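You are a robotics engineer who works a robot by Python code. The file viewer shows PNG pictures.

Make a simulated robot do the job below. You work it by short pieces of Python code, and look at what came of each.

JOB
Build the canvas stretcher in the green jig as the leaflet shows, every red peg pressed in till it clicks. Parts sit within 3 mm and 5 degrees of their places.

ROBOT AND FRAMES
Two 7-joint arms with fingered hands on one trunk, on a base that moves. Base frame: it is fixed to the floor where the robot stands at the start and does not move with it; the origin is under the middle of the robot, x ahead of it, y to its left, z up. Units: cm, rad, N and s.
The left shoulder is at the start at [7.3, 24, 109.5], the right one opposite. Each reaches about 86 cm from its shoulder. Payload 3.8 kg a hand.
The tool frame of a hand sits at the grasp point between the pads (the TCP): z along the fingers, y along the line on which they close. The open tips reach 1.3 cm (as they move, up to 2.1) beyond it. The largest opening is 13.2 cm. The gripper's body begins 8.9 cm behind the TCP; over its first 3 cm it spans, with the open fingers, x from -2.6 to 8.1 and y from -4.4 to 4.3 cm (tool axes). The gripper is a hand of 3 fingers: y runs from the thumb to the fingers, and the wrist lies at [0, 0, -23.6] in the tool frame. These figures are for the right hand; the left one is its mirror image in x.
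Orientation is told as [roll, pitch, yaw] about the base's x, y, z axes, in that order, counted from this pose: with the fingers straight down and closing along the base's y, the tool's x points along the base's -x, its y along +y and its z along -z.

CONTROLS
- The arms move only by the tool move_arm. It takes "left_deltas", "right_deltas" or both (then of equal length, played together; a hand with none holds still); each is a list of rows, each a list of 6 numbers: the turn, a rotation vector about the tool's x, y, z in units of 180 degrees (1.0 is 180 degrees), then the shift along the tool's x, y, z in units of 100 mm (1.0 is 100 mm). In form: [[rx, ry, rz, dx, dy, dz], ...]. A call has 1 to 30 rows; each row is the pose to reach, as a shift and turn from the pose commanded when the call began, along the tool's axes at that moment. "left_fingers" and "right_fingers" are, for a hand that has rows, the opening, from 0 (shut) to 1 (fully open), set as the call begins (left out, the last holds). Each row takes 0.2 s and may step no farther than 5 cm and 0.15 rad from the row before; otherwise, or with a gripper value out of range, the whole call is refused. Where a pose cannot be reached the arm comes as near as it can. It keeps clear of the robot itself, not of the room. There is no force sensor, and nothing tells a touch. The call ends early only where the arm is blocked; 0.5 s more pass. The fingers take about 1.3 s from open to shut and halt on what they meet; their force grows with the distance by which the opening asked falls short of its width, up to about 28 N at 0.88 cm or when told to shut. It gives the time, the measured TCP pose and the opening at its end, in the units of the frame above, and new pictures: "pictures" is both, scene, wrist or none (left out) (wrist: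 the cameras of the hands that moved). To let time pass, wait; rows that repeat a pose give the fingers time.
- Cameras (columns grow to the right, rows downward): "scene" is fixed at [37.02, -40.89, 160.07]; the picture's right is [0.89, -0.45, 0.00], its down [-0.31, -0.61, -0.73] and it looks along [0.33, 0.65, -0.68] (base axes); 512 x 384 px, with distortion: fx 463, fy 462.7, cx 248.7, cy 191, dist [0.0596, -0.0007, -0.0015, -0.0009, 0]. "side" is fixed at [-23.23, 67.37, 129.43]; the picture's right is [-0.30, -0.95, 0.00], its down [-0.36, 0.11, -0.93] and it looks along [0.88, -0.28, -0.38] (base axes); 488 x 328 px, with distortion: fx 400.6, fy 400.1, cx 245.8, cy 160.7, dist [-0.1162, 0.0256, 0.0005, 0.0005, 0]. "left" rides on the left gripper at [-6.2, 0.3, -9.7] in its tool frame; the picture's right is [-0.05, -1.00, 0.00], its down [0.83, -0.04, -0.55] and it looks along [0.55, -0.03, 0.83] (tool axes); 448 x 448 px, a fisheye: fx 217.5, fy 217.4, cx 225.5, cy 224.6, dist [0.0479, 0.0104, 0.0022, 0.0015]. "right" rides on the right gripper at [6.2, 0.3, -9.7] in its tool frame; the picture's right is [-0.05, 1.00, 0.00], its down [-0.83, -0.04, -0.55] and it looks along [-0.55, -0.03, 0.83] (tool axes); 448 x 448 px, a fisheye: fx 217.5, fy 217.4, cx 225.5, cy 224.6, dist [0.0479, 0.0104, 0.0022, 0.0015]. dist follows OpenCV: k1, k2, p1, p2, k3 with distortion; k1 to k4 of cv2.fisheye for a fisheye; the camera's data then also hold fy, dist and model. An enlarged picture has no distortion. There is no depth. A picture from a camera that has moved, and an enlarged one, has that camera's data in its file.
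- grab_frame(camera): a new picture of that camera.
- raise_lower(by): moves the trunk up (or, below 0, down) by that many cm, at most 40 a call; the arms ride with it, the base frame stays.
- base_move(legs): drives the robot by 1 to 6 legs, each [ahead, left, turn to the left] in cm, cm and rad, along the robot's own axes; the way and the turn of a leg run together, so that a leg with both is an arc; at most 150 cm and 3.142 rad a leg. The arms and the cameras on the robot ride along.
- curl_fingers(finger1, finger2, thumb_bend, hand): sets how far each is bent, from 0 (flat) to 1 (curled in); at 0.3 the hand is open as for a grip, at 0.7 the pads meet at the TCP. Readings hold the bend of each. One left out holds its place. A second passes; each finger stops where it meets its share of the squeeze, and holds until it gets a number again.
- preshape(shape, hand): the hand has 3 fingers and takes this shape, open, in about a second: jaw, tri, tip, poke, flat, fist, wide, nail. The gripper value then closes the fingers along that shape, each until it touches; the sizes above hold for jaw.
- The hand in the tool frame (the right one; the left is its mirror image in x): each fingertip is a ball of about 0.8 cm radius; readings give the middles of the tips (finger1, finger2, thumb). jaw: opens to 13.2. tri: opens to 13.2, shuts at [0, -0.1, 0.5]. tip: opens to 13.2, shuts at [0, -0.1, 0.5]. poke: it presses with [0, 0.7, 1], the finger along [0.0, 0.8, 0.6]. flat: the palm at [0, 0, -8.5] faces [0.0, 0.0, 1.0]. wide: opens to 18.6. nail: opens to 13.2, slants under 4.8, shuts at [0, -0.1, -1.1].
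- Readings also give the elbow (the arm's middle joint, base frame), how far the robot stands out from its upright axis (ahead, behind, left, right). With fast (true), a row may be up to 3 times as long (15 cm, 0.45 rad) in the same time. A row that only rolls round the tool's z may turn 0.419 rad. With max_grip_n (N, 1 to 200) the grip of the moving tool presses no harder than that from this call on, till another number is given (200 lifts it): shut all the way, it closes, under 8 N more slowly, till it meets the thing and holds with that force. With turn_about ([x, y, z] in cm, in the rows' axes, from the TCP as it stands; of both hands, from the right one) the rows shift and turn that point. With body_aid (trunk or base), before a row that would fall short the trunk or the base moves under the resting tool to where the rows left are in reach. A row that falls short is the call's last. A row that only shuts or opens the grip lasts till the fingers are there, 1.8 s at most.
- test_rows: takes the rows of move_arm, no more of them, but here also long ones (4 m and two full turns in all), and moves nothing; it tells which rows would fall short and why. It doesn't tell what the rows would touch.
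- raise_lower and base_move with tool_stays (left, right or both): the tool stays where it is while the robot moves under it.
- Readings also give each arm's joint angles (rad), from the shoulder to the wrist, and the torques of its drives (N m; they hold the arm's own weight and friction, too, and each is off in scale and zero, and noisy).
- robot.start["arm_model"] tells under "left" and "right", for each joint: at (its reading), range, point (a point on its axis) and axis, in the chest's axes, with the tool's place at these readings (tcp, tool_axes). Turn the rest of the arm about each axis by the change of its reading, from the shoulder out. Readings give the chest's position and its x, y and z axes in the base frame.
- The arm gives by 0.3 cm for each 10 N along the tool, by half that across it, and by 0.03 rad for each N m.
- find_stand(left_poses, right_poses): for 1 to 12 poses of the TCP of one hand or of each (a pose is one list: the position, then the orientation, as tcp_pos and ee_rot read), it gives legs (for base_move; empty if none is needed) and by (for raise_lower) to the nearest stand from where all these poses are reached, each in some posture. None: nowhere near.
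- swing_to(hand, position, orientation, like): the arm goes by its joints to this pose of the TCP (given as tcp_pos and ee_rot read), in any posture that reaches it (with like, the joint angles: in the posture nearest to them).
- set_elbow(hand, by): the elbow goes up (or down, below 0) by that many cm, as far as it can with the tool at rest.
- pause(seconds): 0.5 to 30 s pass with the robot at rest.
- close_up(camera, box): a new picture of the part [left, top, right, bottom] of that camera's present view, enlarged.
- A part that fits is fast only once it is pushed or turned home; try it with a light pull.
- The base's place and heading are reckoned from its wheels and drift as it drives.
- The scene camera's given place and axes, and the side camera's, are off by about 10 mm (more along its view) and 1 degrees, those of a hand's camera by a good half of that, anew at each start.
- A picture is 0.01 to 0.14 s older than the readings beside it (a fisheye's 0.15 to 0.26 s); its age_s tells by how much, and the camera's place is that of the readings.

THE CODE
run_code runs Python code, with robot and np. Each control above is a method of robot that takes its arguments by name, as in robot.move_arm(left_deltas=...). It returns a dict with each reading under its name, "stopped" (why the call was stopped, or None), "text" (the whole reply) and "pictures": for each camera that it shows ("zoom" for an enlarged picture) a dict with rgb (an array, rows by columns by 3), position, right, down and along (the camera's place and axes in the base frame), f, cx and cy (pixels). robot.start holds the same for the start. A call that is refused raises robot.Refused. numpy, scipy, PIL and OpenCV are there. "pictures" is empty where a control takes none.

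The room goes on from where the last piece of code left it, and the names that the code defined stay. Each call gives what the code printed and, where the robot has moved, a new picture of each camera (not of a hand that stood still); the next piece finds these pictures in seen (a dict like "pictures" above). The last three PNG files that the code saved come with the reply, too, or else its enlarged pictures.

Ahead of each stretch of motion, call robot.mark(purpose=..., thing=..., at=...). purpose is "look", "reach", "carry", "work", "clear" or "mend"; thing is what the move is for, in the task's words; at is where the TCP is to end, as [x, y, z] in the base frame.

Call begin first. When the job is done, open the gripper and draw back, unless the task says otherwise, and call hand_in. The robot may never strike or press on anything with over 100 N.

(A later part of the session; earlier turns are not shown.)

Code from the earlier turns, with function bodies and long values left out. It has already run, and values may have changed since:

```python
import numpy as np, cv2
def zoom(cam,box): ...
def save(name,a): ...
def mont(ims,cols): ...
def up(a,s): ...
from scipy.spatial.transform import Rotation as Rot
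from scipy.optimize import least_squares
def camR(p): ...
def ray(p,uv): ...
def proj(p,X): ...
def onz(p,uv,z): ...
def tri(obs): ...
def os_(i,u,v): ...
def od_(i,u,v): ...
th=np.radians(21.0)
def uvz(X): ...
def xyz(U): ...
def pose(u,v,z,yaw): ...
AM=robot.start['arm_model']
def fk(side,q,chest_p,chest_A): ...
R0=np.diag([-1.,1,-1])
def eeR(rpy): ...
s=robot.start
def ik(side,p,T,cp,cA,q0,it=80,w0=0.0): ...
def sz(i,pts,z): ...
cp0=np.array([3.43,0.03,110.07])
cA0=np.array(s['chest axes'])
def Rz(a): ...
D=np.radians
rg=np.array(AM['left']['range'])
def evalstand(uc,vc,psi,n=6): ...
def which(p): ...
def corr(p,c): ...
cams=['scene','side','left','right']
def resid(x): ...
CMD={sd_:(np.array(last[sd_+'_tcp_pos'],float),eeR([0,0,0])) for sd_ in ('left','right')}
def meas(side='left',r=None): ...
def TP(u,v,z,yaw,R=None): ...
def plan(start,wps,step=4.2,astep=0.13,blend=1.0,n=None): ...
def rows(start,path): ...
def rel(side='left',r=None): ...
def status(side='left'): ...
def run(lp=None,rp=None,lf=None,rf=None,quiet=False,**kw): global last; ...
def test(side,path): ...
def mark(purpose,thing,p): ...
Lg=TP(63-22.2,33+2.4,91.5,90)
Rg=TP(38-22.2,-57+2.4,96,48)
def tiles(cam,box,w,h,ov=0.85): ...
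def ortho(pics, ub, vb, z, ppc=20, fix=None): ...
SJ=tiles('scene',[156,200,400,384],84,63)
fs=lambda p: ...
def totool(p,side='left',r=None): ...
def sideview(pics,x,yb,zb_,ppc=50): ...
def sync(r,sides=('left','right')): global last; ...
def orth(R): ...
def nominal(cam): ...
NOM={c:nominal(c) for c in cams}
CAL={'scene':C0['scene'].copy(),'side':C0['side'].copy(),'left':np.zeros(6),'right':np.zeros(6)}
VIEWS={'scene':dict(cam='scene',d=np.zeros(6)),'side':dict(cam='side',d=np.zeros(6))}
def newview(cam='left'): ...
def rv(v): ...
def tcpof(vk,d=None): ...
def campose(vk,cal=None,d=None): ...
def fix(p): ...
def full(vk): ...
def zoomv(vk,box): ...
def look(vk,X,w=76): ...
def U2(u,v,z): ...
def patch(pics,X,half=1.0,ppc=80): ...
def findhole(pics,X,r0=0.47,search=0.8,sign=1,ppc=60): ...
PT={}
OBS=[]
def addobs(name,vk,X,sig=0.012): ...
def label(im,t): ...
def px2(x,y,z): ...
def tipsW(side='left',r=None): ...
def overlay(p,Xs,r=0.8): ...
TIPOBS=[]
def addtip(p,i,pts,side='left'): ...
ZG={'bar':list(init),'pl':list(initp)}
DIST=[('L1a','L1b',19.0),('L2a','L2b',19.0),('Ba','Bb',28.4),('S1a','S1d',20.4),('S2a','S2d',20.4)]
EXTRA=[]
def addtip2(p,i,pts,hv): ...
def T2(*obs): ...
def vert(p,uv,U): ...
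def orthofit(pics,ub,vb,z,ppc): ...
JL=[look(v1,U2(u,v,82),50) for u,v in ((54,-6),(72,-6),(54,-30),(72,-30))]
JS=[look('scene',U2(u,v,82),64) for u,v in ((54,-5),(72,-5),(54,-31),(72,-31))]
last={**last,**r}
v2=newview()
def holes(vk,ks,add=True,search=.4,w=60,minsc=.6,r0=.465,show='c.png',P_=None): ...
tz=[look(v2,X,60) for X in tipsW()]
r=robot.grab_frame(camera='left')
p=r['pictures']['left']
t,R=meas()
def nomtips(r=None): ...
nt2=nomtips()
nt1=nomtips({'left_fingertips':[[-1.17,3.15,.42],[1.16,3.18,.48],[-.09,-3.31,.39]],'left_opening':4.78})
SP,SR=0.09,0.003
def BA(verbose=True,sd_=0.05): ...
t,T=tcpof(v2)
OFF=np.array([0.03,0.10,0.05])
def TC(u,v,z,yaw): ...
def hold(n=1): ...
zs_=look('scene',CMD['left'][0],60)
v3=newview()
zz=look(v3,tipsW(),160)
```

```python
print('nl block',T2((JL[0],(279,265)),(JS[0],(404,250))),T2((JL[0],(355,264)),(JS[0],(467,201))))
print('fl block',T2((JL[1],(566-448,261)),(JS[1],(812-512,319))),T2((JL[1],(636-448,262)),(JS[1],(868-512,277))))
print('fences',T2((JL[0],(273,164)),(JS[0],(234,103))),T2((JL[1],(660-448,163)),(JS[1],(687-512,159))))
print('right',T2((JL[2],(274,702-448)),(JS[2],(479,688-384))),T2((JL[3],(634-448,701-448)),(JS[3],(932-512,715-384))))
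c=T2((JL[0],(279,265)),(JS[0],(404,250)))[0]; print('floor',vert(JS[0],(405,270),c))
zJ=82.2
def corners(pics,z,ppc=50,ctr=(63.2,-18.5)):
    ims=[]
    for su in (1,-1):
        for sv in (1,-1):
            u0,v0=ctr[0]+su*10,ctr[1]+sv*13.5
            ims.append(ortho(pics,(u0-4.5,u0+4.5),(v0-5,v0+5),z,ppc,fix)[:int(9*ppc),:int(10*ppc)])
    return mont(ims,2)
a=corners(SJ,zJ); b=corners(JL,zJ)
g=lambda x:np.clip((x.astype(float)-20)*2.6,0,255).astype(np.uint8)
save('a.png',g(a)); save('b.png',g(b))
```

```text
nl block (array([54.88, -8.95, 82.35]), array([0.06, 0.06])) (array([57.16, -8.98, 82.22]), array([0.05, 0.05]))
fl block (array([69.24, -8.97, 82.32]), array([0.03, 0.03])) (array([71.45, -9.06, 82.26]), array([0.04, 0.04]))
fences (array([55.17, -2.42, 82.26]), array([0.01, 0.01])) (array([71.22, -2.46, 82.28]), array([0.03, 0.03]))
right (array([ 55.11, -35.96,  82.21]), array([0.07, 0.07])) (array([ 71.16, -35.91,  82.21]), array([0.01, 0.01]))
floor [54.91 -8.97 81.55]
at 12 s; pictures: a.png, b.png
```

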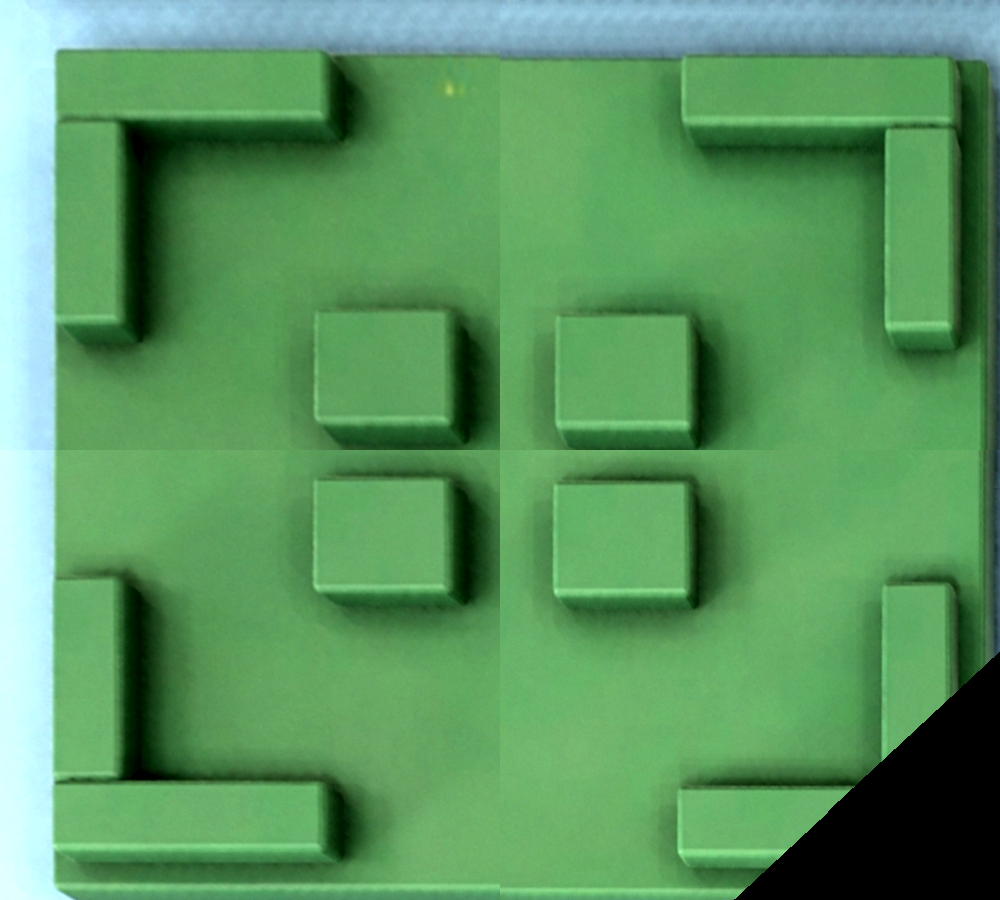

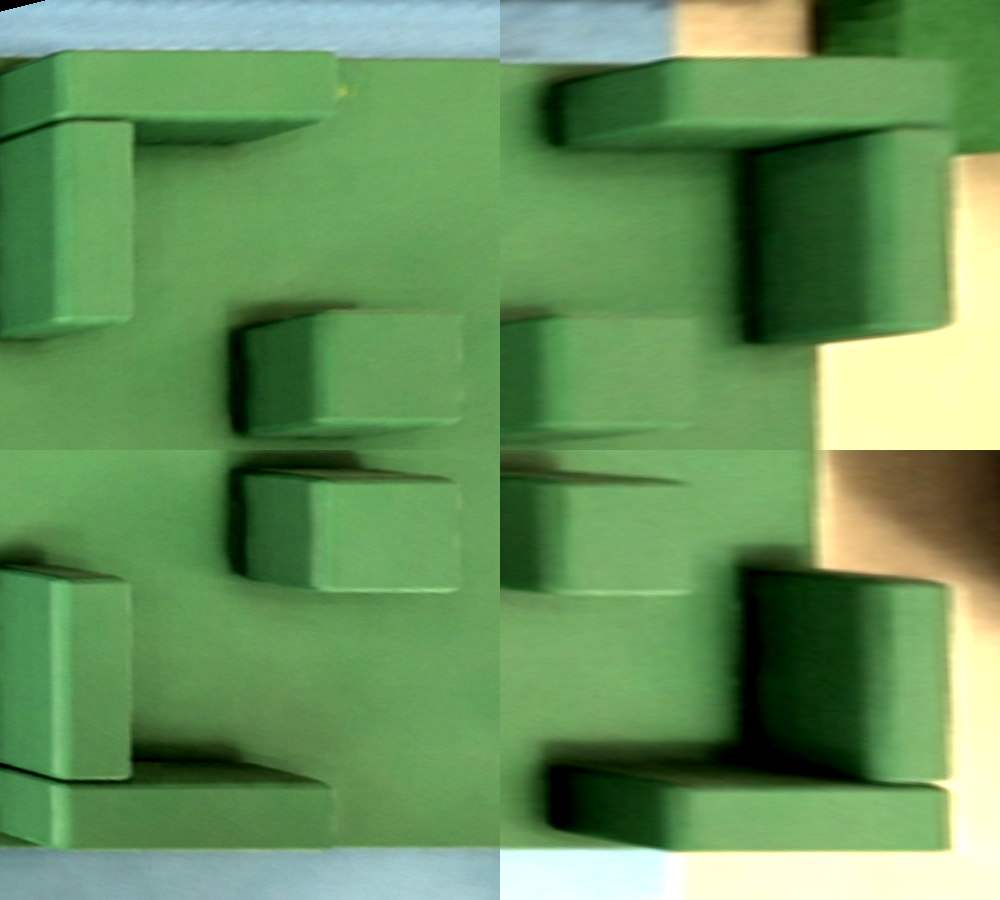

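```python
def chest(r=None):
    r=r or last; return np.array(r['chest position'],float),orth(np.array(r['chest axes'],float))
def follow(q,path,W=None,side='left',pull=0,qh=None):
    cp,cA=chest(); q=np.array(q,float); out=[]; W=np.ones(7) if W is None else W
    for p,T in path:
        for k in range(12):
            pp,TT,Ps,As=fk(side,q,cp,cA)
            e=np.r_[(p-pp)/100,Rot.from_matrix(T@TT.T).as_rotvec()]; Jm=np.r_[np.cross(As,pp-Ps).T/100,As.T]
            Ji=np.diag(W)@Jm.T@np.linalg.inv(Jm@np.diag(W)@Jm.T+1e-6*np.eye(6)); dq=Ji@e*.6
            if k==0 and pull: dq+=(np.eye(7)-Ji@Jm)@(qh-q)*pull
            q=q+dq
        out.append((q.copy(),uvz(fk(side,q,cp,cA)[2])))
    return out
qa_=[2.3,2.48,-1.86,2.32,-1.45,1.6,0.66]
pa=plan(TP(63,33,91.5,90),[TP(65.4,36,84.6,90)],n=20); o=follow(qa_,pa); print(o[-1][0],o[-1][1][3])
pb=plan(TP(65.4,36,84.6,90),[TP(64.65,36,82.4,90)],n=20); o=follow([2.11,2.4,-2.02,2.19,-1.55,1.29,0.55],pb); print(o[-1][0],o[-1][1][3])
pc_=plan(TP(*(uvz([30.15+21.55,45.61+5.8,106.8])[0]),-21),[TP(63,33,91.5,90)],n=30); o=follow(s['left_joint angles'],pc_); print(o[-1][0],o[-1][1][3])
path=plan(CMD['left'],[TC(64.7,36.1,87,90),TC(73.3,-10,87,90),TC(73.3,-15.3,84.6,90)])
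for q,Ps in follow(last['left_joint angles'],path): print(q,Ps[3].round(0),Ps[5].round(0))
print(test('left',path))
```

```text
[ 2.26  2.43 -2.11  2.19 -1.59  1.37  0.56] [ 39.09  48.95 114.12]
[ 2.1   2.39 -2.09  2.21 -1.59  1.22  0.57] [ 39.62  48.66 116.43]
[ 0.53  2.75 -0.94  2.3  -0.56  0.64  0.02] [ 43.27  31.85 137.59]
[ 2.04  2.4  -1.98  2.22 -1.54  1.25  0.56] [ 39.  49. 117.] [ 65.  36. 108.]
[ 2.06  2.39 -1.9   2.24 -1.49  1.33  0.6 ] [ 39.  49. 117.] [ 65.  35. 111.]
[ 2.08  2.3  -1.89  2.29 -1.5   1.32  0.75] [ 42.  48. 118.] [ 66.  31. 111.]
[ 2.09  2.19 -1.89  2.32 -1.5   1.31  0.89] [ 46.  47. 118.] [ 66.  27. 111.]
[ 2.11  2.06 -1.88  2.34 -1.49  1.29  1.03] [ 50.  46. 119.] [ 67.  23. 111.]
[ 2.13  1.92 -1.88  2.33 -1.49  1.27  1.16] [ 54.  44. 119.] [ 68.  19. 111.]
[ 2.14  1.79 -1.86  2.3  -1.47  1.25  1.27] [ 57.  41. 120.] [ 69.  15. 111.]
[ 2.15  1.65 -1.85  2.26 -1.46  1.23  1.36] [ 61.  38. 120.] [ 69.  11. 111.]
[ 2.15  1.51 -1.83  2.2  -1.44  1.22  1.43] [ 63.  35. 120.] [ 70.   7. 111.]
[ 2.16  1.38 -1.81  2.12 -1.41  1.21  1.48] [ 65.  31. 121.] [ 71.   3. 111.]
[ 2.16  1.26 -1.79  2.03 -1.39  1.21  1.52] [ 67.  27. 120.] [ 71.  -1. 111.]
[ 2.16  1.13 -1.77  1.92 -1.36  1.22  1.53] [ 68.  24. 120.] [ 72.  -4. 111.]
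[ 2.16  1.02 -1.75  1.8  -1.34  1.23  1.53] [ 69.  20. 120.] [ 73.  -8. 111.]
[ 2.15  0.9  -1.74  1.69 -1.33  1.23  1.53] [ 69.  16. 119.] [ 73. -12. 110.]
[ 2.13  0.82 -1.74  1.61 -1.33  1.22  1.54] [ 69.  14. 118.] [ 73. -15. 109.]
[ 2.13  0.79 -1.74  1.58 -1.33  1.22  1.53] [ 69.  13. 118.] [ 73. -15. 108.]
every row is in reach
left
at 12 s; pictures: scene, side
```

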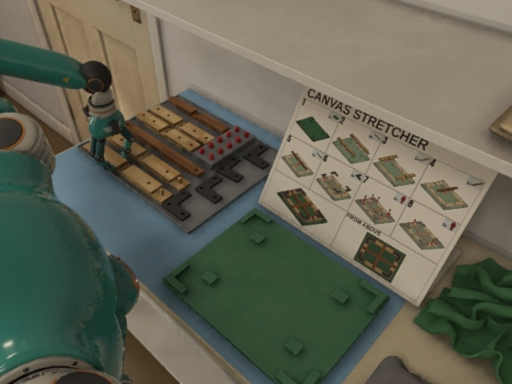

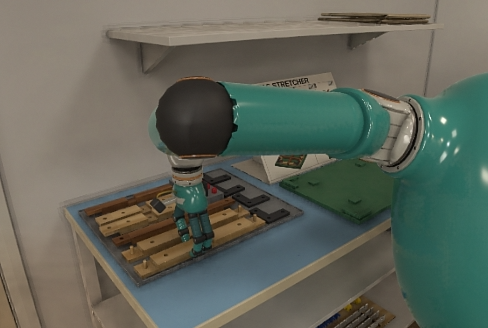

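```python
def follow2(side,q,path,cpA,grad,k):
    cp,cA=cpA; q=np.array(q,float); rg=np.array(AM[side]['range']); out=[]
    for p,T in path:
        for it in range(6):
            pp,TT,Ps,As=fk(side,q,cp,cA)
            e=np.r_[(p-pp)/100,Rot.from_matrix(T@TT.T).as_rotvec()]; Jm=np.r_[np.cross(As,pp-Ps).T/100,As.T]
            Ji=np.linalg.pinv(Jm); dq=Ji@e*(.5 if it<3 else 1); N=np.eye(7)-Ji@Jm
            if it<3: dq+=N@grad(q,rg)*k/3
            q=q+dq
            for j in range(7):
                ex=q[j]-np.clip(q[j],rg[j,0]+.04,rg[j,1]-.04)
                if ex and N[j,j]>.01: q=q-N[:,j]*ex/N[j,j]
        out.append((q.copy(),uvz(fk(side,q,cp,cA)[2])))
    return out
cs0=(cp0,cA0); cs1=chest()
st=lambda sd_:meas(sd_,robot.start)
moves=[('left',s['left_joint angles'],plan(st('left'),[Lg],n=17),cs0,[1.155,2.524,-1.178,2.316,-1.084,0.995,0.463]),
('right',s['right_joint angles'],plan(st('right'),[Rg],n=17),cs0,[1.407,2.196,-1.019,2.122,1.984,-1.388,-2.423]),
('left',qa_,plan(TP(63,33,91.5,90),[TP(65.4,36,84.6,90)],step=3),cs1,[2.11,2.4,-2.02,2.19,-1.55,1.29,0.55]),
('left',[2.11,2.4,-2.02,2.19,-1.55,1.29,0.55],plan(TP(65.4,36,84.6,90),[TP(64.65,36,82.4,90)],n=5),cs1,[2.03,2.38,-2.05,2.21,-1.57,1.18,0.57])]
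mid=lambda rg:rg.mean(1); hw=lambda rg:(rg[:,1]-rg[:,0])/2
G={'mid':lambda q,rg:mid(rg)-q,'midn':lambda q,rg:(mid(rg)-q)/hw(rg)**2*4,'cub':lambda q,rg:((mid(rg)-q)/hw(rg))**3/hw(rg)*4,'lim':lambda q,rg:1/(q-rg[:,0])-1/(rg[:,1]-q)}
for gname,g in G.items():
    for k in (0,.01,.02,.04,.08):
        print(gname,k,[ (follow2(sd_,q0,pth,c,g,k)[-1][0]-q1)[[0,2,5]] for sd_,q0,pth,c,q1 in moves])
```

```text
mid 0 [array([ 0.01, -0.01,  0.  ]), array([-0.39,  0.27,  0.15]), array([ 0.15, -0.09,  0.08]), array([ 0.07, -0.04,  0.04])]
mid 0.01 [array([-0.  , -0.01, -0.  ]), array([-0.39,  0.26,  0.14]), array([ 0.04, -0.02,  0.02]), array([-0.04,  0.03, -0.02])]
mid 0.02 [array([-0.  , -0.01, -0.  ]), array([-0.38,  0.26,  0.14]), array([-0.07,  0.05, -0.04]), array([-0.14,  0.09, -0.07])]
mid 0.04 [array([-0.  , -0.01, -0.  ]), array([-0.36,  0.25,  0.13]), array([-0.27,  0.18, -0.14]), array([-0.33,  0.22, -0.15])]
mid 0.08 [array([-0.  , -0.01, -0.  ]), array([-1.25,  1.69, -0.58]), array([-0.62,  0.42, -0.28]), array([-0.65,  0.45, -0.28])]
midn 0 [array([ 0.01, -0.01,  0.  ]), array([-0.39,  0.27,  0.15]), array([ 0.15, -0.09,  0.08]), array([ 0.07, -0.04,  0.04])]
midn 0.01 [array([-0.  , -0.01, -0.  ]), array([-0.38,  0.26,  0.14]), array([ 0.06, -0.03,  0.03]), array([-0.02,  0.01, -0.01])]
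midn 0.02 [array([-0.  , -0.01, -0.  ]), array([-0.37,  0.26,  0.14]), array([-0.04,  0.03, -0.02]), array([-0.1 ,  0.07, -0.05])]
midn 0.04 [array([-0.  , -0.01, -0.  ]), array([-0.36,  0.25,  0.13]), array([-0.21,  0.14, -0.11]), array([-0.26,  0.17, -0.12])]
midn 0.08 [array([-0.  , -0.01, -0.  ]), array([-0.32,  0.23,  0.12]), array([-0.49,  0.33, -0.23]), array([-0.52,  0.36, -0.23])]
cub 0 [array([ 0.01, -0.01,  0.  ]), array([-0.39,  0.27,  0.15]), array([ 0.15, -0.09,  0.08]), array([ 0.07, -0.04,  0.04])]
cub 0.01 [array([ 0.01, -0.01,  0.  ]), array([-0.35,  0.24,  0.13]), array([ 0.1 , -0.06,  0.05]), array([ 0.02, -0.01,  0.01])]
cub 0.02 [array([ 0.01, -0.01,  0.  ]), array([-0.31,  0.22,  0.11]), array([ 0.05, -0.03,  0.02]), array([-0.02,  0.01, -0.01])]
cub 0.04 [array([ 0.02, -0.01,  0.01]), array([-0.18,  0.13,  0.06]), array([-0.04,  0.03, -0.02]), array([-0.09,  0.06, -0.04])]
cub 0.08 [array([ 0.03, -0.02,  0.02]), array([-0.01,  0.  ,  0.  ]), array([-0.19,  0.12, -0.1 ]), array([-0.22,  0.15, -0.1 ])]
lim 0 [array([ 0.01, -0.01,  0.  ]), array([-0.39,  0.27,  0.15]), array([ 0.15, -0.09,  0.08]), array([ 0.07, -0.04,  0.04])]
lim 0.01 [array([ 0.08, -0.05,  0.04]), array([-0.09,  0.06,  0.03]), array([ 0.03, -0.01,  0.01]), array([-0.03,  0.02, -0.02])]
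lim 0.02 [array([ 0.17, -0.1 ,  0.09]), array([ 0.02, -0.02, -0.  ]), array([-0.08,  0.05, -0.04]), array([-0.12,  0.08, -0.06])]
lim 0.04 [array([ 0.25, -0.14,  0.13]), array([ 0.08, -0.07, -0.02]), array([-0.24,  0.16, -0.12]), array([-0.26,  0.17, -0.12])]
lim 0.08 [array([ 0.29, -0.17,  0.15]), array([ 0.06, -0.05, -0.02]), array([-0.48,  0.32, -0.23]), array([-0.48,  0.33, -0.21])]
at 12 s; pictures: none, as the robot has not moved
```

```python
def shelfd(Ps):
    # least distance of the arm's middle line (shoulder-elbow-forearm-wrist) to shelf and bracket
    pts=np.concatenate([np.linspace(Ps[a],Ps[b],12) for a,b in ((1,3),(3,4),(4,5))])
    d=np.linalg.norm(np.c_[np.maximum(71.5-pts[:,0],0),np.maximum(pts[:,1]-34.7,0),np.maximum(np.maximum(122.1-pts[:,2],pts[:,2]-124),0)],axis=1)
    return d.min()
def sim(q,path,models=(('lim',.01),('cub',.04))):
    res=[]
    for gn,k in models:
        o=follow2('left',q,path,chest(),G[gn],k); dm=[shelfd(Ps) for _,Ps in o]; i=int(np.argmin(dm))
        print('  ',gn,'min dist %.1f at row %d/%d elbow'%(dm[i],i,len(o)),o[i][1][3].round(0),'end elbow',o[-1][1][3].round(0),'q',o[-1][0]); res.append(o[-1][0])
    return res
def swivel(q,pose,z):
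    cp,cA=chest(); q=np.array(q,float)
    for i in range(200):
        pp,TT,Ps,As=fk('left',q,cp,cA); Jm=np.r_[np.cross(As,pp-Ps).T/100,As.T]; n=np.linalg.svd(Jm)[2][-1]
        dz=(fk('left',q+n*1e-3,cp,cA)[2][3,2]-Ps[3,2])/1e-3
        q=q+n*np.clip((z-Ps[3,2])/dz,-.03,.03); q=follow(q,[pose])[0][0]
        if abs(Ps[3,2]-z)<.1: break
    return q
qn=last['left_joint angles']
for z in (117,110,104,100):
    q=swivel(qn,CMD['left'],z); print(z,q); sim(q,path)
print('equilibria')
for U in [(73.3,-15.3,85,90),(53,-15.3,85,90),(63,-4.4,86,0),(63,-4.4,86,180),(63,-33,86,0),(54,-7,86,90),(83,40,85,90),(94,40,85,90),(95,20,87,90),(83,20,87,90),(73,-30,87,90),(73,-7,87,90)]:
    pth=plan(CMD['left'],[TP(*U)]); print(U); sim(qn,pth+[pth[-1]]*150)
```

```text
117 [ 2.06  2.38 -2.07  2.21 -1.58  1.19  0.57]
   lim min dist 4.3 at row 12/16 elbow [ 69.  20. 118.] end elbow [ 70.  13. 116.] q [ 2.07  0.79 -1.66  1.58 -1.38  1.28  1.55]
   cub min dist 5.2 at row 11/16 elbow [ 69.  24. 118.] end elbow [ 70.  13. 115.] q [ 2.03  0.8  -1.59  1.58 -1.42  1.32  1.56]
110 [ 2.46  2.52 -2.28  2.19 -1.71  1.45  0.55]
   lim min dist 2.2 at row 12/16 elbow [ 68.  19. 122.] end elbow [ 69.  12. 119.] q [ 2.2   0.77 -1.85  1.58 -1.25  1.15  1.51]
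   cub min dist 3.0 at row 12/16 elbow [ 69.  20. 120.] end elbow [ 69.  13. 118.] q [ 2.14  0.79 -1.75  1.58 -1.32  1.21  1.53]
104 [ 2.71  2.65 -2.35  2.18 -1.82  1.66  0.51]
   lim min dist 2.0 at row 12/16 elbow [ 68.  19. 122.] end elbow [ 69.  12. 120.] q [ 2.21  0.77 -1.87  1.58 -1.24  1.13  1.51]
   cub min dist 2.7 at row 12/16 elbow [ 69.  19. 121.] end elbow [ 69.  12. 118.] q [ 2.15  0.78 -1.78  1.58 -1.3   1.2   1.53]
100 [ 2.86  2.75 -2.37  2.17 -1.9   1.81  0.47]
   lim min dist 2.0 at row 12/16 elbow [ 68.  19. 123.] end elbow [ 69.  12. 120.] q [ 2.22  0.77 -1.87  1.58 -1.23  1.13  1.51]
   cub min dist 2.7 at row 12/16 elbow [ 69.  19. 121.] end elbow [ 69.  12. 118.] q [ 2.15  0.78 -1.78  1.58 -1.3   1.2   1.53]
equilibria
(73.3, -15.3, 85, 90)
   lim min dist 4.4 at row 11/165 elbow [ 69.  20. 118.] end elbow [ 70.  14. 115.] q [ 2.01  0.8  -1.55  1.58 -1.44  1.35  1.56]
   cub min dist 5.3 at row 10/165 elbow [ 69.  24. 118.] end elbow [ 70.  14. 115.] q [ 2.01  0.8  -1.55  1.58 -1.44  1.36  1.56]
(53, -15.3, 85, 90)
   lim min dist 4.3 at row 10/165 elbow [ 69.  20. 118.] end elbow [ 69.   9. 116.] q [ 2.08  0.66 -1.53  2.12 -1.53  1.32  2.26]
   cub min dist 5.0 at row 10/165 elbow [ 69.  20. 118.] end elbow [ 69.   9. 116.] q [ 2.09  0.66 -1.54  2.12 -1.52  1.31  2.26]
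(63, -4.4, 86, 0)
   lim min dist 4.0 at row 13/164 elbow [ 69.  23. 119.] end elbow [ 69.  24. 114.] q [ 1.89  1.12 -1.42  2.22 -1.54  1.4   0.31]
   cub min dist 4.9 at row 13/164 elbow [ 69.  24. 118.] end elbow [ 69.  24. 115.] q [ 1.92  1.12 -1.45  2.22 -1.53  1.39  0.31]
(63, -4.4, 86, 180)
   lim min dist 3.9 at row 13/164 elbow [ 68.  23. 120.] end elbow [ 69.  24. 114.] q [ 1.88  1.12 -1.4   2.22 -1.54  1.42  3.46]
   cub min dist 4.7 at row 13/164 elbow [ 69.  24. 118.] end elbow [ 69.  24. 116.] q [ 1.95  1.13 -1.48  2.22 -1.52  1.36  3.45]
(63, -33, 86, 0)
   lim min dist 4.0 at row 10/169 elbow [ 69.  22. 119.] end elbow [ 63.  -3. 114.] q [ 2.15  0.24 -1.56  1.12 -1.34  1.38  0.1 ]
   cub min dist 5.0 at row 10/169 elbow [ 69.  22. 118.] end elbow [ 63.  -3. 114.] q [ 2.14  0.24 -1.55  1.12 -1.35  1.39  0.1 ]
(54, -7, 86, 90)
   lim min dist 3.0 at row 11/163 elbow [ 69.  18. 121.] end elbow [ 70.  18. 115.] q [ 1.99  0.92 -1.47  2.38 -1.56  1.37  2.25]
   cub min dist 4.3 at row 11/163 elbow [ 69.  18. 118.] end elbow [ 70.  18. 116.] q [ 2.01  0.92 -1.49  2.38 -1.55  1.36  2.25]
(83, 40, 85, 90)
   lim min dist 11.7 at row 6/157 elbow [ 55.  43. 118.] end elbow [ 55.  44. 117.] q [ 1.23  1.88 -1.19  1.43 -1.22  1.24  0.23]
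   cub min dist 11.8 at row 6/157 elbow [ 55.  43. 118.] end elbow [ 55.  44. 117.] q [ 1.12  1.87 -1.08  1.43 -1.23  1.25  0.23]
(94, 40, 85, 90)
   lim min dist 8.2 at row 7/159 elbow [ 64.  35. 115.] end elbow [ 65.  35. 112.] q [ 1.59  1.44 -1.43  0.66 -1.25  1.43 -0.06]
   cub min dist 8.5 at row 7/159 elbow [ 64.  36. 115.] end elbow [ 65.  35. 112.] q [ 1.56  1.43 -1.36  0.66 -1.29  1.45 -0.06]
(95, 20, 87, 90)
   lim min dist 5.4 at row 7/160 elbow [ 65.  33. 118.] end elbow [ 67.  31. 114.] q [ 1.78  1.3  -1.45  1.01 -1.36  1.45  0.46]
   cub min dist 5.9 at row 7/160 elbow [ 65.  33. 117.] end elbow [ 67.  31. 113.] q [ 1.77  1.3  -1.43  1.01 -1.37  1.46  0.46]
(83, 20, 87, 90)
   lim min dist 5.6 at row 7/158 elbow [ 61.  38. 119.] end elbow [ 61.  39. 115.] q [ 1.56  1.64 -1.22  1.71 -1.42  1.41  0.82]
   cub min dist 5.9 at row 7/158 elbow [ 61.  38. 119.] end elbow [ 61.  39. 115.] q [ 1.56  1.64 -1.23  1.71 -1.42  1.41  0.82]
(73, -30, 87, 90)
   lim min dist 4.0 at row 10/168 elbow [ 69.  22. 119.] end elbow [ 64.  -2. 114.] q [ 2.12  0.31 -1.58  0.9  -1.3   1.43  1.38]
   cub min dist 4.9 at row 10/168 elbow [ 69.  22. 118.] end elbow [ 65.  -1. 114.] q [ 2.11  0.31 -1.55  0.9  -1.33  1.44  1.38]
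(73, -7, 87, 90)
   lim min dist 3.8 at row 12/163 elbow [ 69.  21. 119.] end elbow [ 70.  22. 115.] q [ 1.95  1.06 -1.48  1.84 -1.46  1.4   1.55]
   cub min dist 4.6 at row 11/163 elbow [ 69.  23. 118.] end elbow [ 70.  22. 116.] q [ 1.96  1.06 -1.49  1.84 -1.45  1.39  1.55]
at 12 s; pictures: none, as the robot has not moved
```

```python
chest_real=chest
def hyp(dz,dp,dx):
    cp,cA=chest_real(); return cp+[dx,0,dz],cA@rv([0,dp,0]).T
tour=[(64.7,36,87,90),(73.3,-10,87,90),(73.3,-15.3,84,90),(73,-10,88,90),(71,36,88,90),(71,36,82.4,90),(70,34,87,90),(53,-15.3,87,90),(54,-7,88,90),(80,20,88,90),(94,40,87,90),(94,40,82.4,90),(85,30,88,90),(63,-33,88,0),(70,0,88,45),(95,22,87,90),(73,-30,88,90)]
for h in [(0,0,0),(-6,0,0),(-6,.15,2),(-9,0,0),(-9,.22,3)]:
    chest=lambda:hyp(*h)
    print(h); q=np.array(qn); cur=CMD['left']; q=follow2('left',q,[cur]*10,chest(),G['lim'],.01)[-1][0]; txt=[]
    for U in tour:
        pth=plan(cur,[TP(*U)]); o=follow2('left',q,pth,chest(),G['lim'],.01); q=o[-1][0]; cur=pth[-1]
        mg=min(np.min(np.minimum(qq-rg[:,0],rg[:,1]-qq)[[0,2,3,4,5,6]]) for qq,_ in o)
        txt.append('%.1f/%.2f/%.0f'%(min(shelfd(Ps) for _,Ps in o),mg,o[-1][1][3][2]))
    print('  ',' '.join(txt))
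chest=chest_real
ze=zoom('side',[130,50,260,180])
o=uvz(campose('side')[0])[0]; print(np.linalg.norm(uvz(last['left_elbow'])[0]-o),ze['f'],proj(ze,np.array(last['left_elbow'])))
```

```text
(0, 0, 0)
   13.4/0.29/120 6.3/0.18/116 6.9/0.63/114 6.1/0.61/116 6.0/0.33/121 12.1/0.50/121 11.0/0.42/121 8.0/-0.01/114 7.4/0.14/115 7.3/0.11/117 7.4/0.53/112 11.1/0.56/110 7.9/0.63/117 7.4/0.45/112 8.2/0.42/115 8.0/0.45/113 8.9/0.48/113
(-6, 0, 0)
   13.4/0.29/114 10.2/0.20/111 11.1/0.49/110 9.8/0.47/112 9.5/0.36/115 12.6/0.50/115 11.5/0.44/116 11.6/0.02/111 10.5/0.16/112 10.0/0.14/112 10.1/0.37/108 14.3/0.41/107 10.2/0.46/112 10.2/0.34/109 10.6/0.37/111 10.5/0.40/109 10.5/0.39/110
(-6, 0.15, 2)
   13.4/0.26/114 11.0/0.14/110 12.1/0.42/108 10.5/0.41/110 10.3/0.29/116 12.6/0.45/116 11.5/0.40/116 11.6/-0.04/109 11.4/0.11/110 10.1/0.08/112 10.1/0.37/108 14.3/0.42/107 10.1/0.47/112 10.1/0.28/108 10.6/0.33/110 10.5/0.37/108 10.5/0.35/109
(-9, 0, 0)
   13.4/0.31/111 11.5/0.22/109 12.1/0.42/108 10.5/0.40/110 10.5/0.38/112 12.8/0.51/112 11.6/0.47/113 11.7/0.05/110 11.7/0.19/111 10.5/0.17/109 10.5/0.30/106 14.3/0.34/105 10.5/0.38/109 10.5/0.29/108 10.6/0.33/109 10.5/0.34/107 10.5/0.34/109
(-9, 0.22, 3)
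   13.4/0.08/100 9.3/0.13/113 9.8/0.50/111 9.1/0.50/113 9.2/0.28/108 12.8/0.42/109 11.6/0.40/109 11.5/-0.05/111 10.7/0.11/111 10.5/0.08/109 10.5/0.31/107 14.3/0.36/105 10.5/0.38/109 10.5/0.25/107 10.6/0.30/108 10.5/0.31/107 10.5/0.30/108
45.37262390472916 989.6 [[245.66 164.15]]
at 12 s; pictures: 155_zoom.png
```

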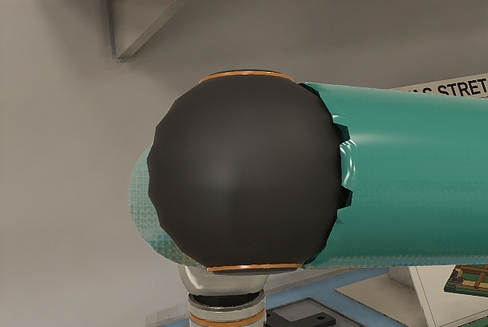

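```python
mark('carry','first long bar',TP(73.35,-15.4,83.2,90))
run(plan(CMD['left'],[TC(64.9,36.1,87,90)],step=2))
r=robot.raise_lower(by=-6,tool_stays='both'); last={**last,**r}; print(r['text']); status(); status('right')
```

```text
t13.5 left uvz [64.83 36.07 86.98] rpy [-0.06  0.   90.1 ] cmd-meas [ 0.04 -0.07 -0.03] open 3.1 elbow [ 38.  49. 118.] q [ 2.03  2.42 -1.88  2.22 -1.48  1.32  0.55] chest [24.81, 5.85, 110.0] stopped None
time: 15.2
left_tcp_pos: [47.61, 56.92, 87.03]
left_ee_rot: [-0.001, 0.0, 1.939]
left_opening: 3.1
left_shape: jaw
left_bend: [0.61, 0.62, 0.6]
left_fingertips: [[-1.14, 2.21, 0.45], [1.24, 2.2, 0.49], [0.0, -2.39, 0.46]]
left_joint angles: [2.115, 2.534, -1.63, 2.225, -1.351, 1.529, 0.499]
left_joint torques: [-2.05, -1.33, 5.63, -0.77, 0.06, -0.19, 0.01]
left_elbow: [18.03, 58.25, 111.11]
right_tcp_pos: [55.97, -39.3, 96.0]
right_ee_rot: [-0.002, -0.004, 1.208]
right_opening: 13.2
right_shape: jaw
right_bend: [0.3, 0.3, 0.3]
right_fingertips: [[1.23, 7.43, 0.47], [-1.14, 7.39, 0.5], [0.05, -7.47, 0.38]]
right_joint angles: [1.518, 2.304, -0.866, 2.075, 2.11, -1.545, -2.464]
right_joint torques: [2.28, 5.78, 5.08, -2.85, -0.07, 0.0, -0.05]
right_elbow: [26.59, -45.91, 118.95]
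trunk travel left (down, up): [-33.9, 14.2]
robot x, y, heading: [21.46, 5.39, -0.001]
stands out: [42.6, 28.0, 59.4, 59.3]
chest position: [26.4, 5.71, 103.86]
chest axes: [[0.8666, 0.0012, -0.4989], [-0.0014, 1.0, -0.0001], [0.4989, 0.0007, 0.8666]]
t15.2 left uvz [64.85 36.08 87.03] rpy [-0.06  0.   90.1 ] cmd-meas [ 0.02 -0.08 -0.08] open 3.1 elbow [ 38.  48. 111.] q [ 2.12  2.53 -1.63  2.23 -1.35  1.53  0.5 ] chest [26.4, 5.71, 103.86] stopped None
t15.2 right uvz [ 38.17 -56.75  96.  ] rpy [-0.11 -0.23 48.21] cmd-meas [-0.12  0.    0.01] open 13.2 elbow [  8. -52. 119.] q [ 1.52  2.3  -0.87  2.08  2.11 -1.54 -2.46] chest [26.4, 5.71, 103.86] stopped None
at 15 s; pictures: scene, left, side
```

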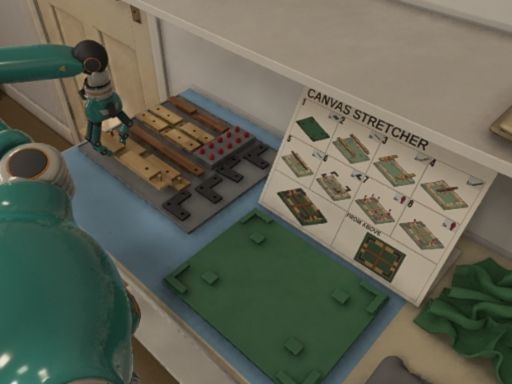

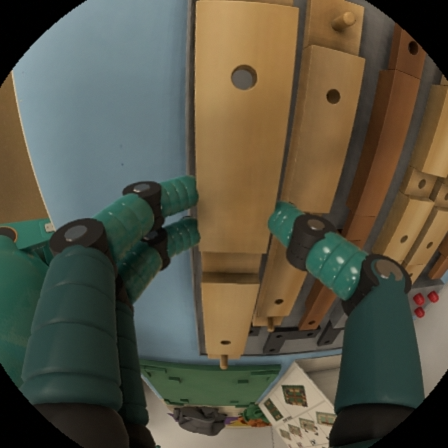

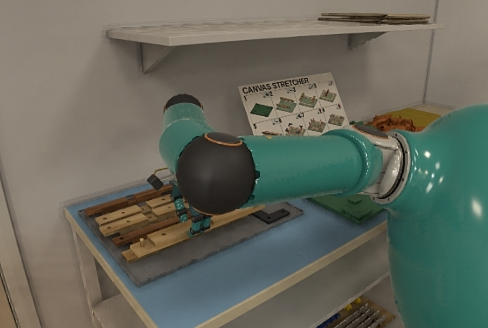

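```python
def camdir(vk,X):
    o,R=campose(vk); d=R.T@(X-o); return d/np.linalg.norm(d)
def pnp(vk,found,P_=None,quiet=False):
    P_=P_ or PT; ks=list(found); d=np.array([camdir(vk,found[k]) for k in ks]); X=np.array([P_[k] for k in ks]); V=VIEWS[vk]
    t0=V['cmd'][0]+xyz(OFF)[0] if V['cam']=='left' else V['tcp'][0]
    def f(x):
        o,R=campose(vk,None,x); t,T=tcpof(vk,x)
        return np.r_[(np.cross((X-o)@R,d)/.015).ravel(),x[:3]/.003,x[3:]/.12,(t-t0)/.12,Rot.from_matrix(T@V['cmd'][1].T).as_rotvec()/.004]
    so=least_squares(f,V['d'],loss='soft_l1',f_scale=2); V['d']=so.x; t,T=tcpof(vk)
    res=np.linalg.norm(so.fun[:3*len(ks)].reshape(-1,3),axis=1)*.015
    if not quiet: print('pnp',vk,'res',dict(zip(ks,res.round(3).tolist())),'\n   true',uvz(t)[0],'true-cmd',uvz(t-V['cmd'][0])[0],'rot',np.degrees(Rz(-th)@Rot.from_matrix(T@V['cmd'][1].T).as_rotvec()))
def tri2(*obs):
    A=np.zeros((3,3));b=np.zeros(3); rs=[]
    for vk,X in obs:
        o=campose(vk)[0]; d=(X-o)/np.linalg.norm(X-o); M=np.eye(3)-np.outer(d,d); A+=M;b+=M@o; rs.append((o,d))
    X=np.linalg.solve(A,b); return X,max(np.linalg.norm(np.cross(X-o,d)) for o,d in rs)
v4=newview()
sc_now=holes('scene',['L2a','L2b','Ba','Bb','P1r','P2c'],add=False,search=.3,show='a.png')
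fd=holes(v4,['L2a','L2b','Ba','Bb','P1r','P2c','P2r','S1b','S1c','S1d'],add=False,search=.3,show='b.png')
```

```text
L2a [70.66 42.29 82.43] d [-0.3  -0.05] r0.476 e0.005 s0.14 BAD
L2b [70.88 23.3  82.43] d [-0.   -0.01] r0.463 e0.003 s0.85 
Ba [76.01 47.27 82.43] d [-0.36  0.27] r0.439 e0.011 s0.25 BAD
Bb [76.27 18.59 82.43] d [ 0.   -0.02] r0.462 e0.004 s0.85 
P1r [64.32 10.28 81.42] d [-0.01 -0.02] r0.471 e0.005 s0.79 
P2c [73.36 13.51 81.42] d [ 0.01 -0.01] r0.468 e0.004 s0.83 
L2a [70.69 42.32 82.43] d [-0.28 -0.01] r0.462 e0.003 s0.87 
L2b [70.64 23.49 82.43] d [-0.24  0.18] r0.455 e0.005 s0.87 
Ba [76.04 46.97 82.43] d [-0.33 -0.03] r0.456 e0.003 s0.85 
Bb [75.98 18.83 82.43] d [-0.29  0.23] r0.457 e0.006 s0.74 
P1r [63.98 10.09 81.42] d [-0.36 -0.22] r0.443 e0.012 s0.18 BAD
P2c [73.1  13.76 81.42] d [-0.25  0.24] r0.460 e0.007 s0.82 
P2r [73.1   9.09 81.42] d [-0.24  0.26] r0.465 e0.005 s0.79 
S1b [82.73 43.16 82.43] d [0.36 0.36] r0.431 e0.001 s0.14 BAD
S1c [81.94 31.9  82.43] d [-0.38  0.12] r0.456 e0.006 s0.76 
S1d [82.53 27.24 82.43] d [0.23 0.16] r0.478 e0.009 s0.17 BAD
at 15 s; pictures: a.png, b.png
```

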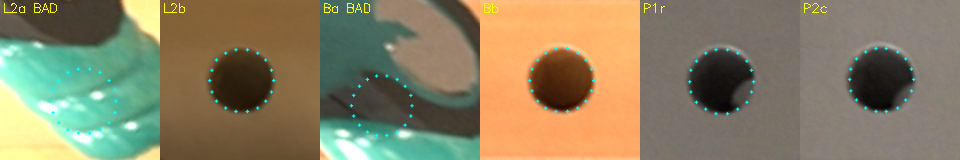

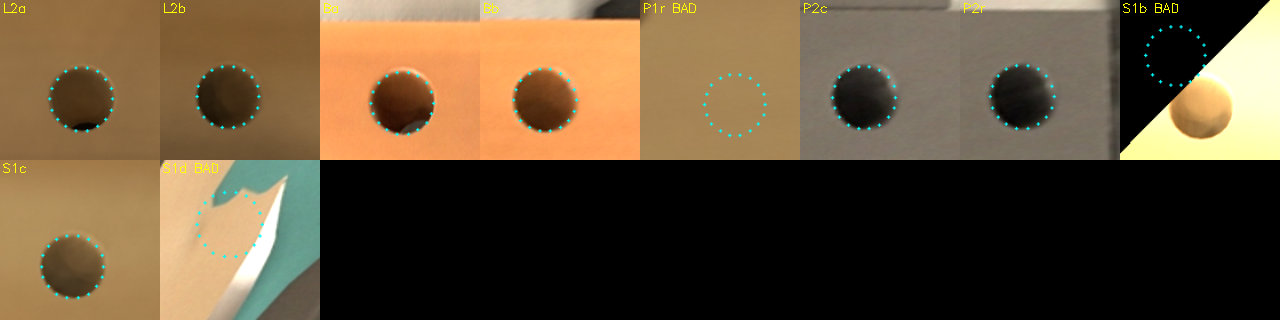

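```python
for k,X in fd.items(): addobs(k,v4,X)
SP=0.12
BA()
t,T=tcpof(v4); tu=uvz(t)[0]
H0={'a':U2(tu[0],tu[1]+6.25,tu[2]),'b':U2(tu[0],tu[1]-12.75,tu[2])}
h1=holes(v4,['a','b'],add=False,P_=H0,search=.6,show='a.png'); h2=holes('scene',['a','b'],add=False,P_=H0,search=.6,show='b.png')
for k in h1:
    if k in h2: X,e=tri2((v4,h1[k]),('scene',h2[k])); print(k,uvz(X)[0],e,'tool',T.T@(X-t))
```

```text
scene 26 rms 0.008 max 0.023 L1a 
l6.00 16 rms 0.004 max 0.007 L1a ('drot', array([-0.06,  0.02,  0.07]), 'true-read', array([-0.16,  0.1 ,  0.08]), 'true-cmd', array([-0.16,  0.1 ,  0.08]), array([-0.05,  0.04,  0.07]))
l9.70 6 rms 0.006 max 0.012 L1a ('drot', array([ 0.  ,  0.13, -0.02]), 'true-read', array([ 0.01, -0.1 , -0.17]), 'true-cmd', array([-0.01,  0.1 , -0.02]), array([-0.01,  0.06,  0.08]))
l15.20 7 rms 0.002 max 0.004 L2a ('drot', array([ 0.04, -0.02, -0.04]), 'true-read', array([0.12, 0.  , 0.08]), 'true-cmd', array([0.09, 0.08, 0.16]), array([ 0.03, -0.09,  0.05]))
scene [-0.67  0.12  0.43] [ 0.07  0.31 -0.81] +- [0.1  0.08 0.25] [0.45 0.17 0.31]
left [ 0.03 -0.35  0.35] [0.71 0.34 0.95] +- [0.14 0.14 0.25] [0.03 0.04 0.04]
right [0. 0. 0.] [-0.  0.  0.] +- [0.47 0.47 0.47] [0.55 0.55 0.55]
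tip radius 0.814 z {'bar': 82.385, 'pl': 81.378} dist [19.03, 19.02, 28.41, 20.4, 20.41]
a [64.98 42.29 87.11] d [ 0.01 -0.04] r0.485 e0.002 s0.22 BAD
b [65.2  23.57 87.11] d [0.23 0.24] r0.450 e0.008 s0.91 
a [64.54 41.66 87.11] d [-0.43 -0.67] r0.423 e0.013 s0.20 BAD
b [65.08 23.07 87.11] d [ 0.12 -0.26] r0.469 e0.004 s0.95 
b [65.2  23.25 86.95] 0.01278454538736966 tool [12.83 -0.23  0.16]
at 15 s; pictures: a.png, b.png
```

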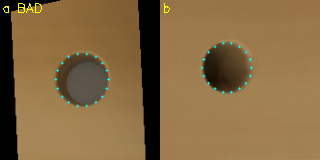

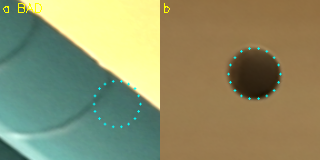

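```python
JC=np.array([63.13,-18.60]); JY=D(-0.22); ZF=81.45
def JP(a,b,z):  # a: toward the wall, b: to the left
    c,s_=np.cos(JY),np.sin(JY); return U2(JC[0]+c*a-s_*b,JC[1]+s_*a+c*b,z)
def atz(vk,X,z):
    o=campose(vk)[0]; return o+(X-o)*(z-o[2])/(X[2]-o[2])
def fitpose(Htool,Tg,Rguess,w=3.0):
    Htool=np.array(Htool);Tg=np.array(Tg)
    def f(x):
        R=rv(x[:3])@Rguess; return np.r_[(Htool@R.T+x[3:]-Tg).ravel(),x[:3]*w*.1]
    x=least_squares(f,np.r_[0,0,0,Tg.mean(0)]).x; return x[3:],rv(x[:3])@Rguess
HB={'a':np.array([-6.17,-0.01,0.0]),'b':np.array([12.83,-0.23,0.16])}
OFF=np.array([0.05,0.09,0.1])
tg={'a':JP(10.2,9.5,ZF+1.6),'b':JP(10.2,-9.5,ZF+1.6)}
p,R=fitpose([HB[k] for k in 'ab'],[tg[k] for k in 'ab'],CMD['left'][1]); print(uvz(p),Rot.from_matrix(Rz(-th)@R@R0.T).as_euler('xyz',degrees=True))
def dz(P_,h): return (P_[0]+[0,0,h],P_[1])
goal=(p-xyz(OFF)[0],R)
path=plan(CMD['left'],[TC(70,15,87,90),dz(goal,3.8),dz(goal,1.3)],blend=1.5); sim(last['left_joint angles'],path); print(test('left',path))
run(path)
```

```text
[[ 73.26 -15.31  83.1 ]] [-0.    0.48 89.12]
   lim min dist 9.9 at row 8/15 elbow [ 67.  32. 112.] end elbow [ 71.  15. 110.] q [ 2.16  0.89 -1.46  1.67 -1.4   1.47  1.59]
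   cub min dist 10.3 at row 8/15 elbow [ 67.  32. 112.] end elbow [ 71.  15. 110.] q [ 2.14  0.89 -1.42  1.67 -1.42  1.49  1.59]
every row is in reach
left 
t18.6 left uvz [ 72.98 -15.4   84.49] rpy [-0.23  0.4  89.12] cmd-meas [ 0.23 -0.   -0.19] open 3.1 elbow [ 71.  14. 111.] q [ 2.21  0.89 -1.53  1.67 -1.36  1.42  1.59] chest [26.4, 5.7, 103.9] stopped None
at 19 s; pictures: scene, left, side
```

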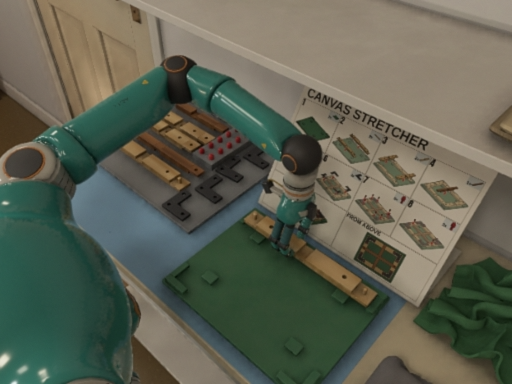

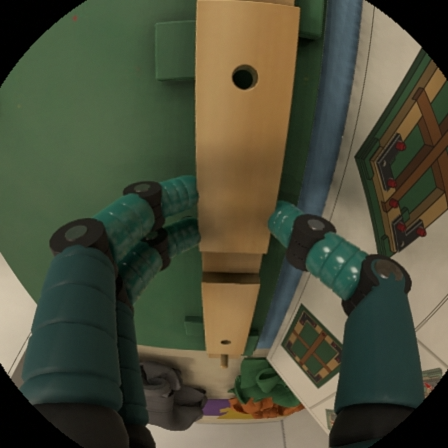

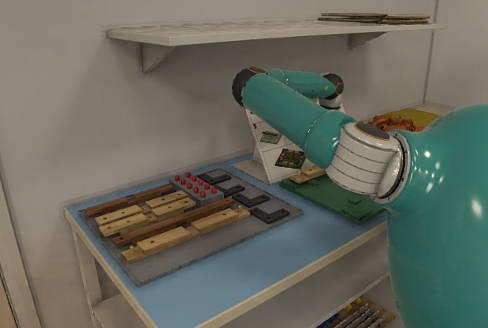

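```python
v5=newview(); t,T=tcpof(v5); H0={k:t+T@HB[k] for k in HB}
h1=holes(v5,['a','b'],add=False,P_=H0,search=.5,show=None,minsc=.15); h2=holes('scene',['a','b'],add=False,P_=H0,search=.5,show=None)
print({k:uvz(tg[k])[0] for k in tg})
JV=[look(v5,JP(a,b,82.2),w) for a,b,w in ((7.2,11,90),(12.8,12,90),(7.2,-11,50),(12.8,-13,50),(-7.2,-11,50),(-7.2,11,60),(-12,-14,50))]
zJ=82.17
a=corners(SJ,zJ); b=corners(JV,zJ)
g=lambda x:np.clip((x.astype(float)-20)*2.6,0,255).astype(np.uint8)
save('a.png',g(a)); save('b.png',g(b))
```

```text
a [73.13 -9.17 84.45] d [0.04 0.05] r0.476 e0.002 s0.48 
b [ 73.04 -28.18  84.42] d [0.02 0.05] r0.454 e0.008 s0.90 
a [72.98 -9.13 84.45] d [-0.1   0.09] r0.469 e0.005 s0.85 
b [ 72.82 -28.19  84.42] d [-0.19  0.04] r0.468 e0.002 s0.94 
{'a': array([73.37, -9.14, 83.05]), 'b': array([ 73.29, -28.14,  83.05])}
at 19 s; pictures: a.png, b.png
```

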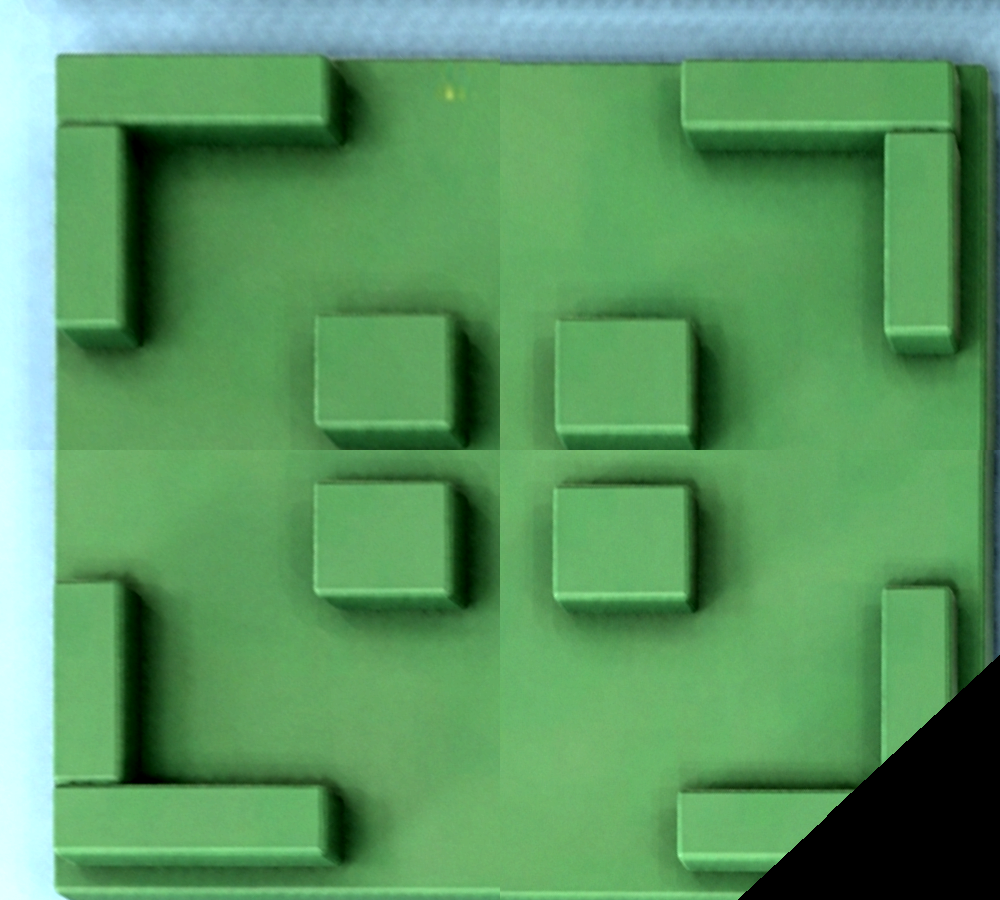

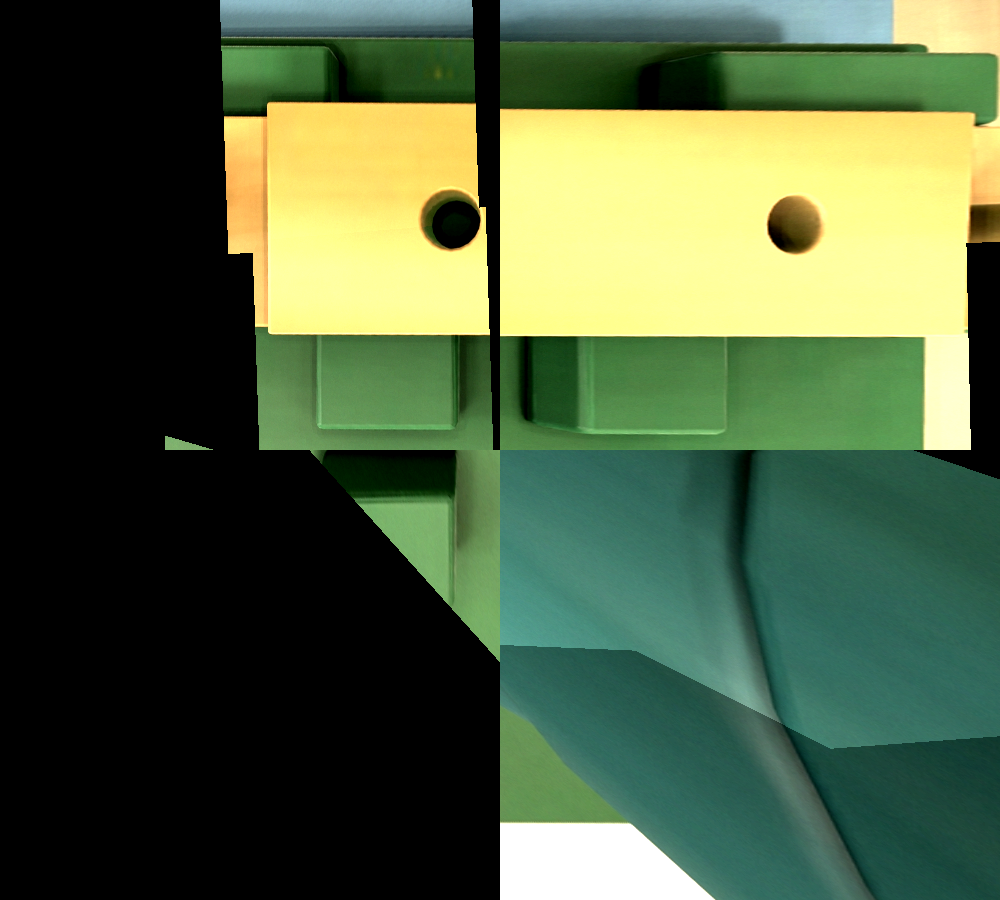

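```python
def shifted(du,dv,dz_,rot=(0,0,0),about=None,base=None):
    p,R=base or CMD['left']; Q=rv(Rz(th)@np.radians(rot)); a=p if about is None else about
    return (a+Q@(p-a)+xyz([du,dv,dz_])[0],Q@R)
run(plan(CMD['left'],[shifted(.26,-.02,-.35,(-0.35,0,0),U2(73.05,-18.6,84.2))],n=3))
v6=newview(); t,T=tcpof(v6); H0={'a':U2(73.35,-9.06,83.88),'b':U2(73.26,-28.13,83.87)}
h1=holes(v6,['a','b'],add=False,P_=H0,search=.5,show=None,minsc=.15); h2=holes('scene',['a','b'],add=False,P_=H0,search=.5,show=None)
JV=[look(v6,JP(a,b,82.2),w) for a,b,w in ((7.2,11,90),(12.8,12,90),(7.2,-11,50),(12.8,-13,50))]
save('a.png',g(corners(JV,zJ))[:450])
JS=[look('scene',JP(10.2,b,82.4),50) for b in (13.5,-13.5)]; save('b.png',mont([p['rgb'] for p in JS],2))
```

```text
t19.6 left uvz [ 73.42 -15.33  83.89] rpy [ 0.11  0.63 89.01] cmd-meas [ 0.05 -0.09  0.04] open 3.1 elbow [ 71.  15. 111.] q [ 2.2   0.89 -1.53  1.66 -1.36  1.42  1.57] chest [26.4, 5.7, 103.9] stopped None
a [73.6  -9.11 83.88] d [ 0.25 -0.05] r0.473 e0.002 s0.48 
b [ 73.41 -28.08  83.87] d [0.15 0.05] r0.456 e0.007 s0.90 
a [73.54 -9.08 83.88] d [ 0.19 -0.02] r0.467 e0.004 s0.81 
b [ 73.31 -28.17  83.87] d [ 0.05 -0.04] r0.468 e0.003 s0.94
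at 20 s; pictures: scene, left, side, a.png, b.png
```

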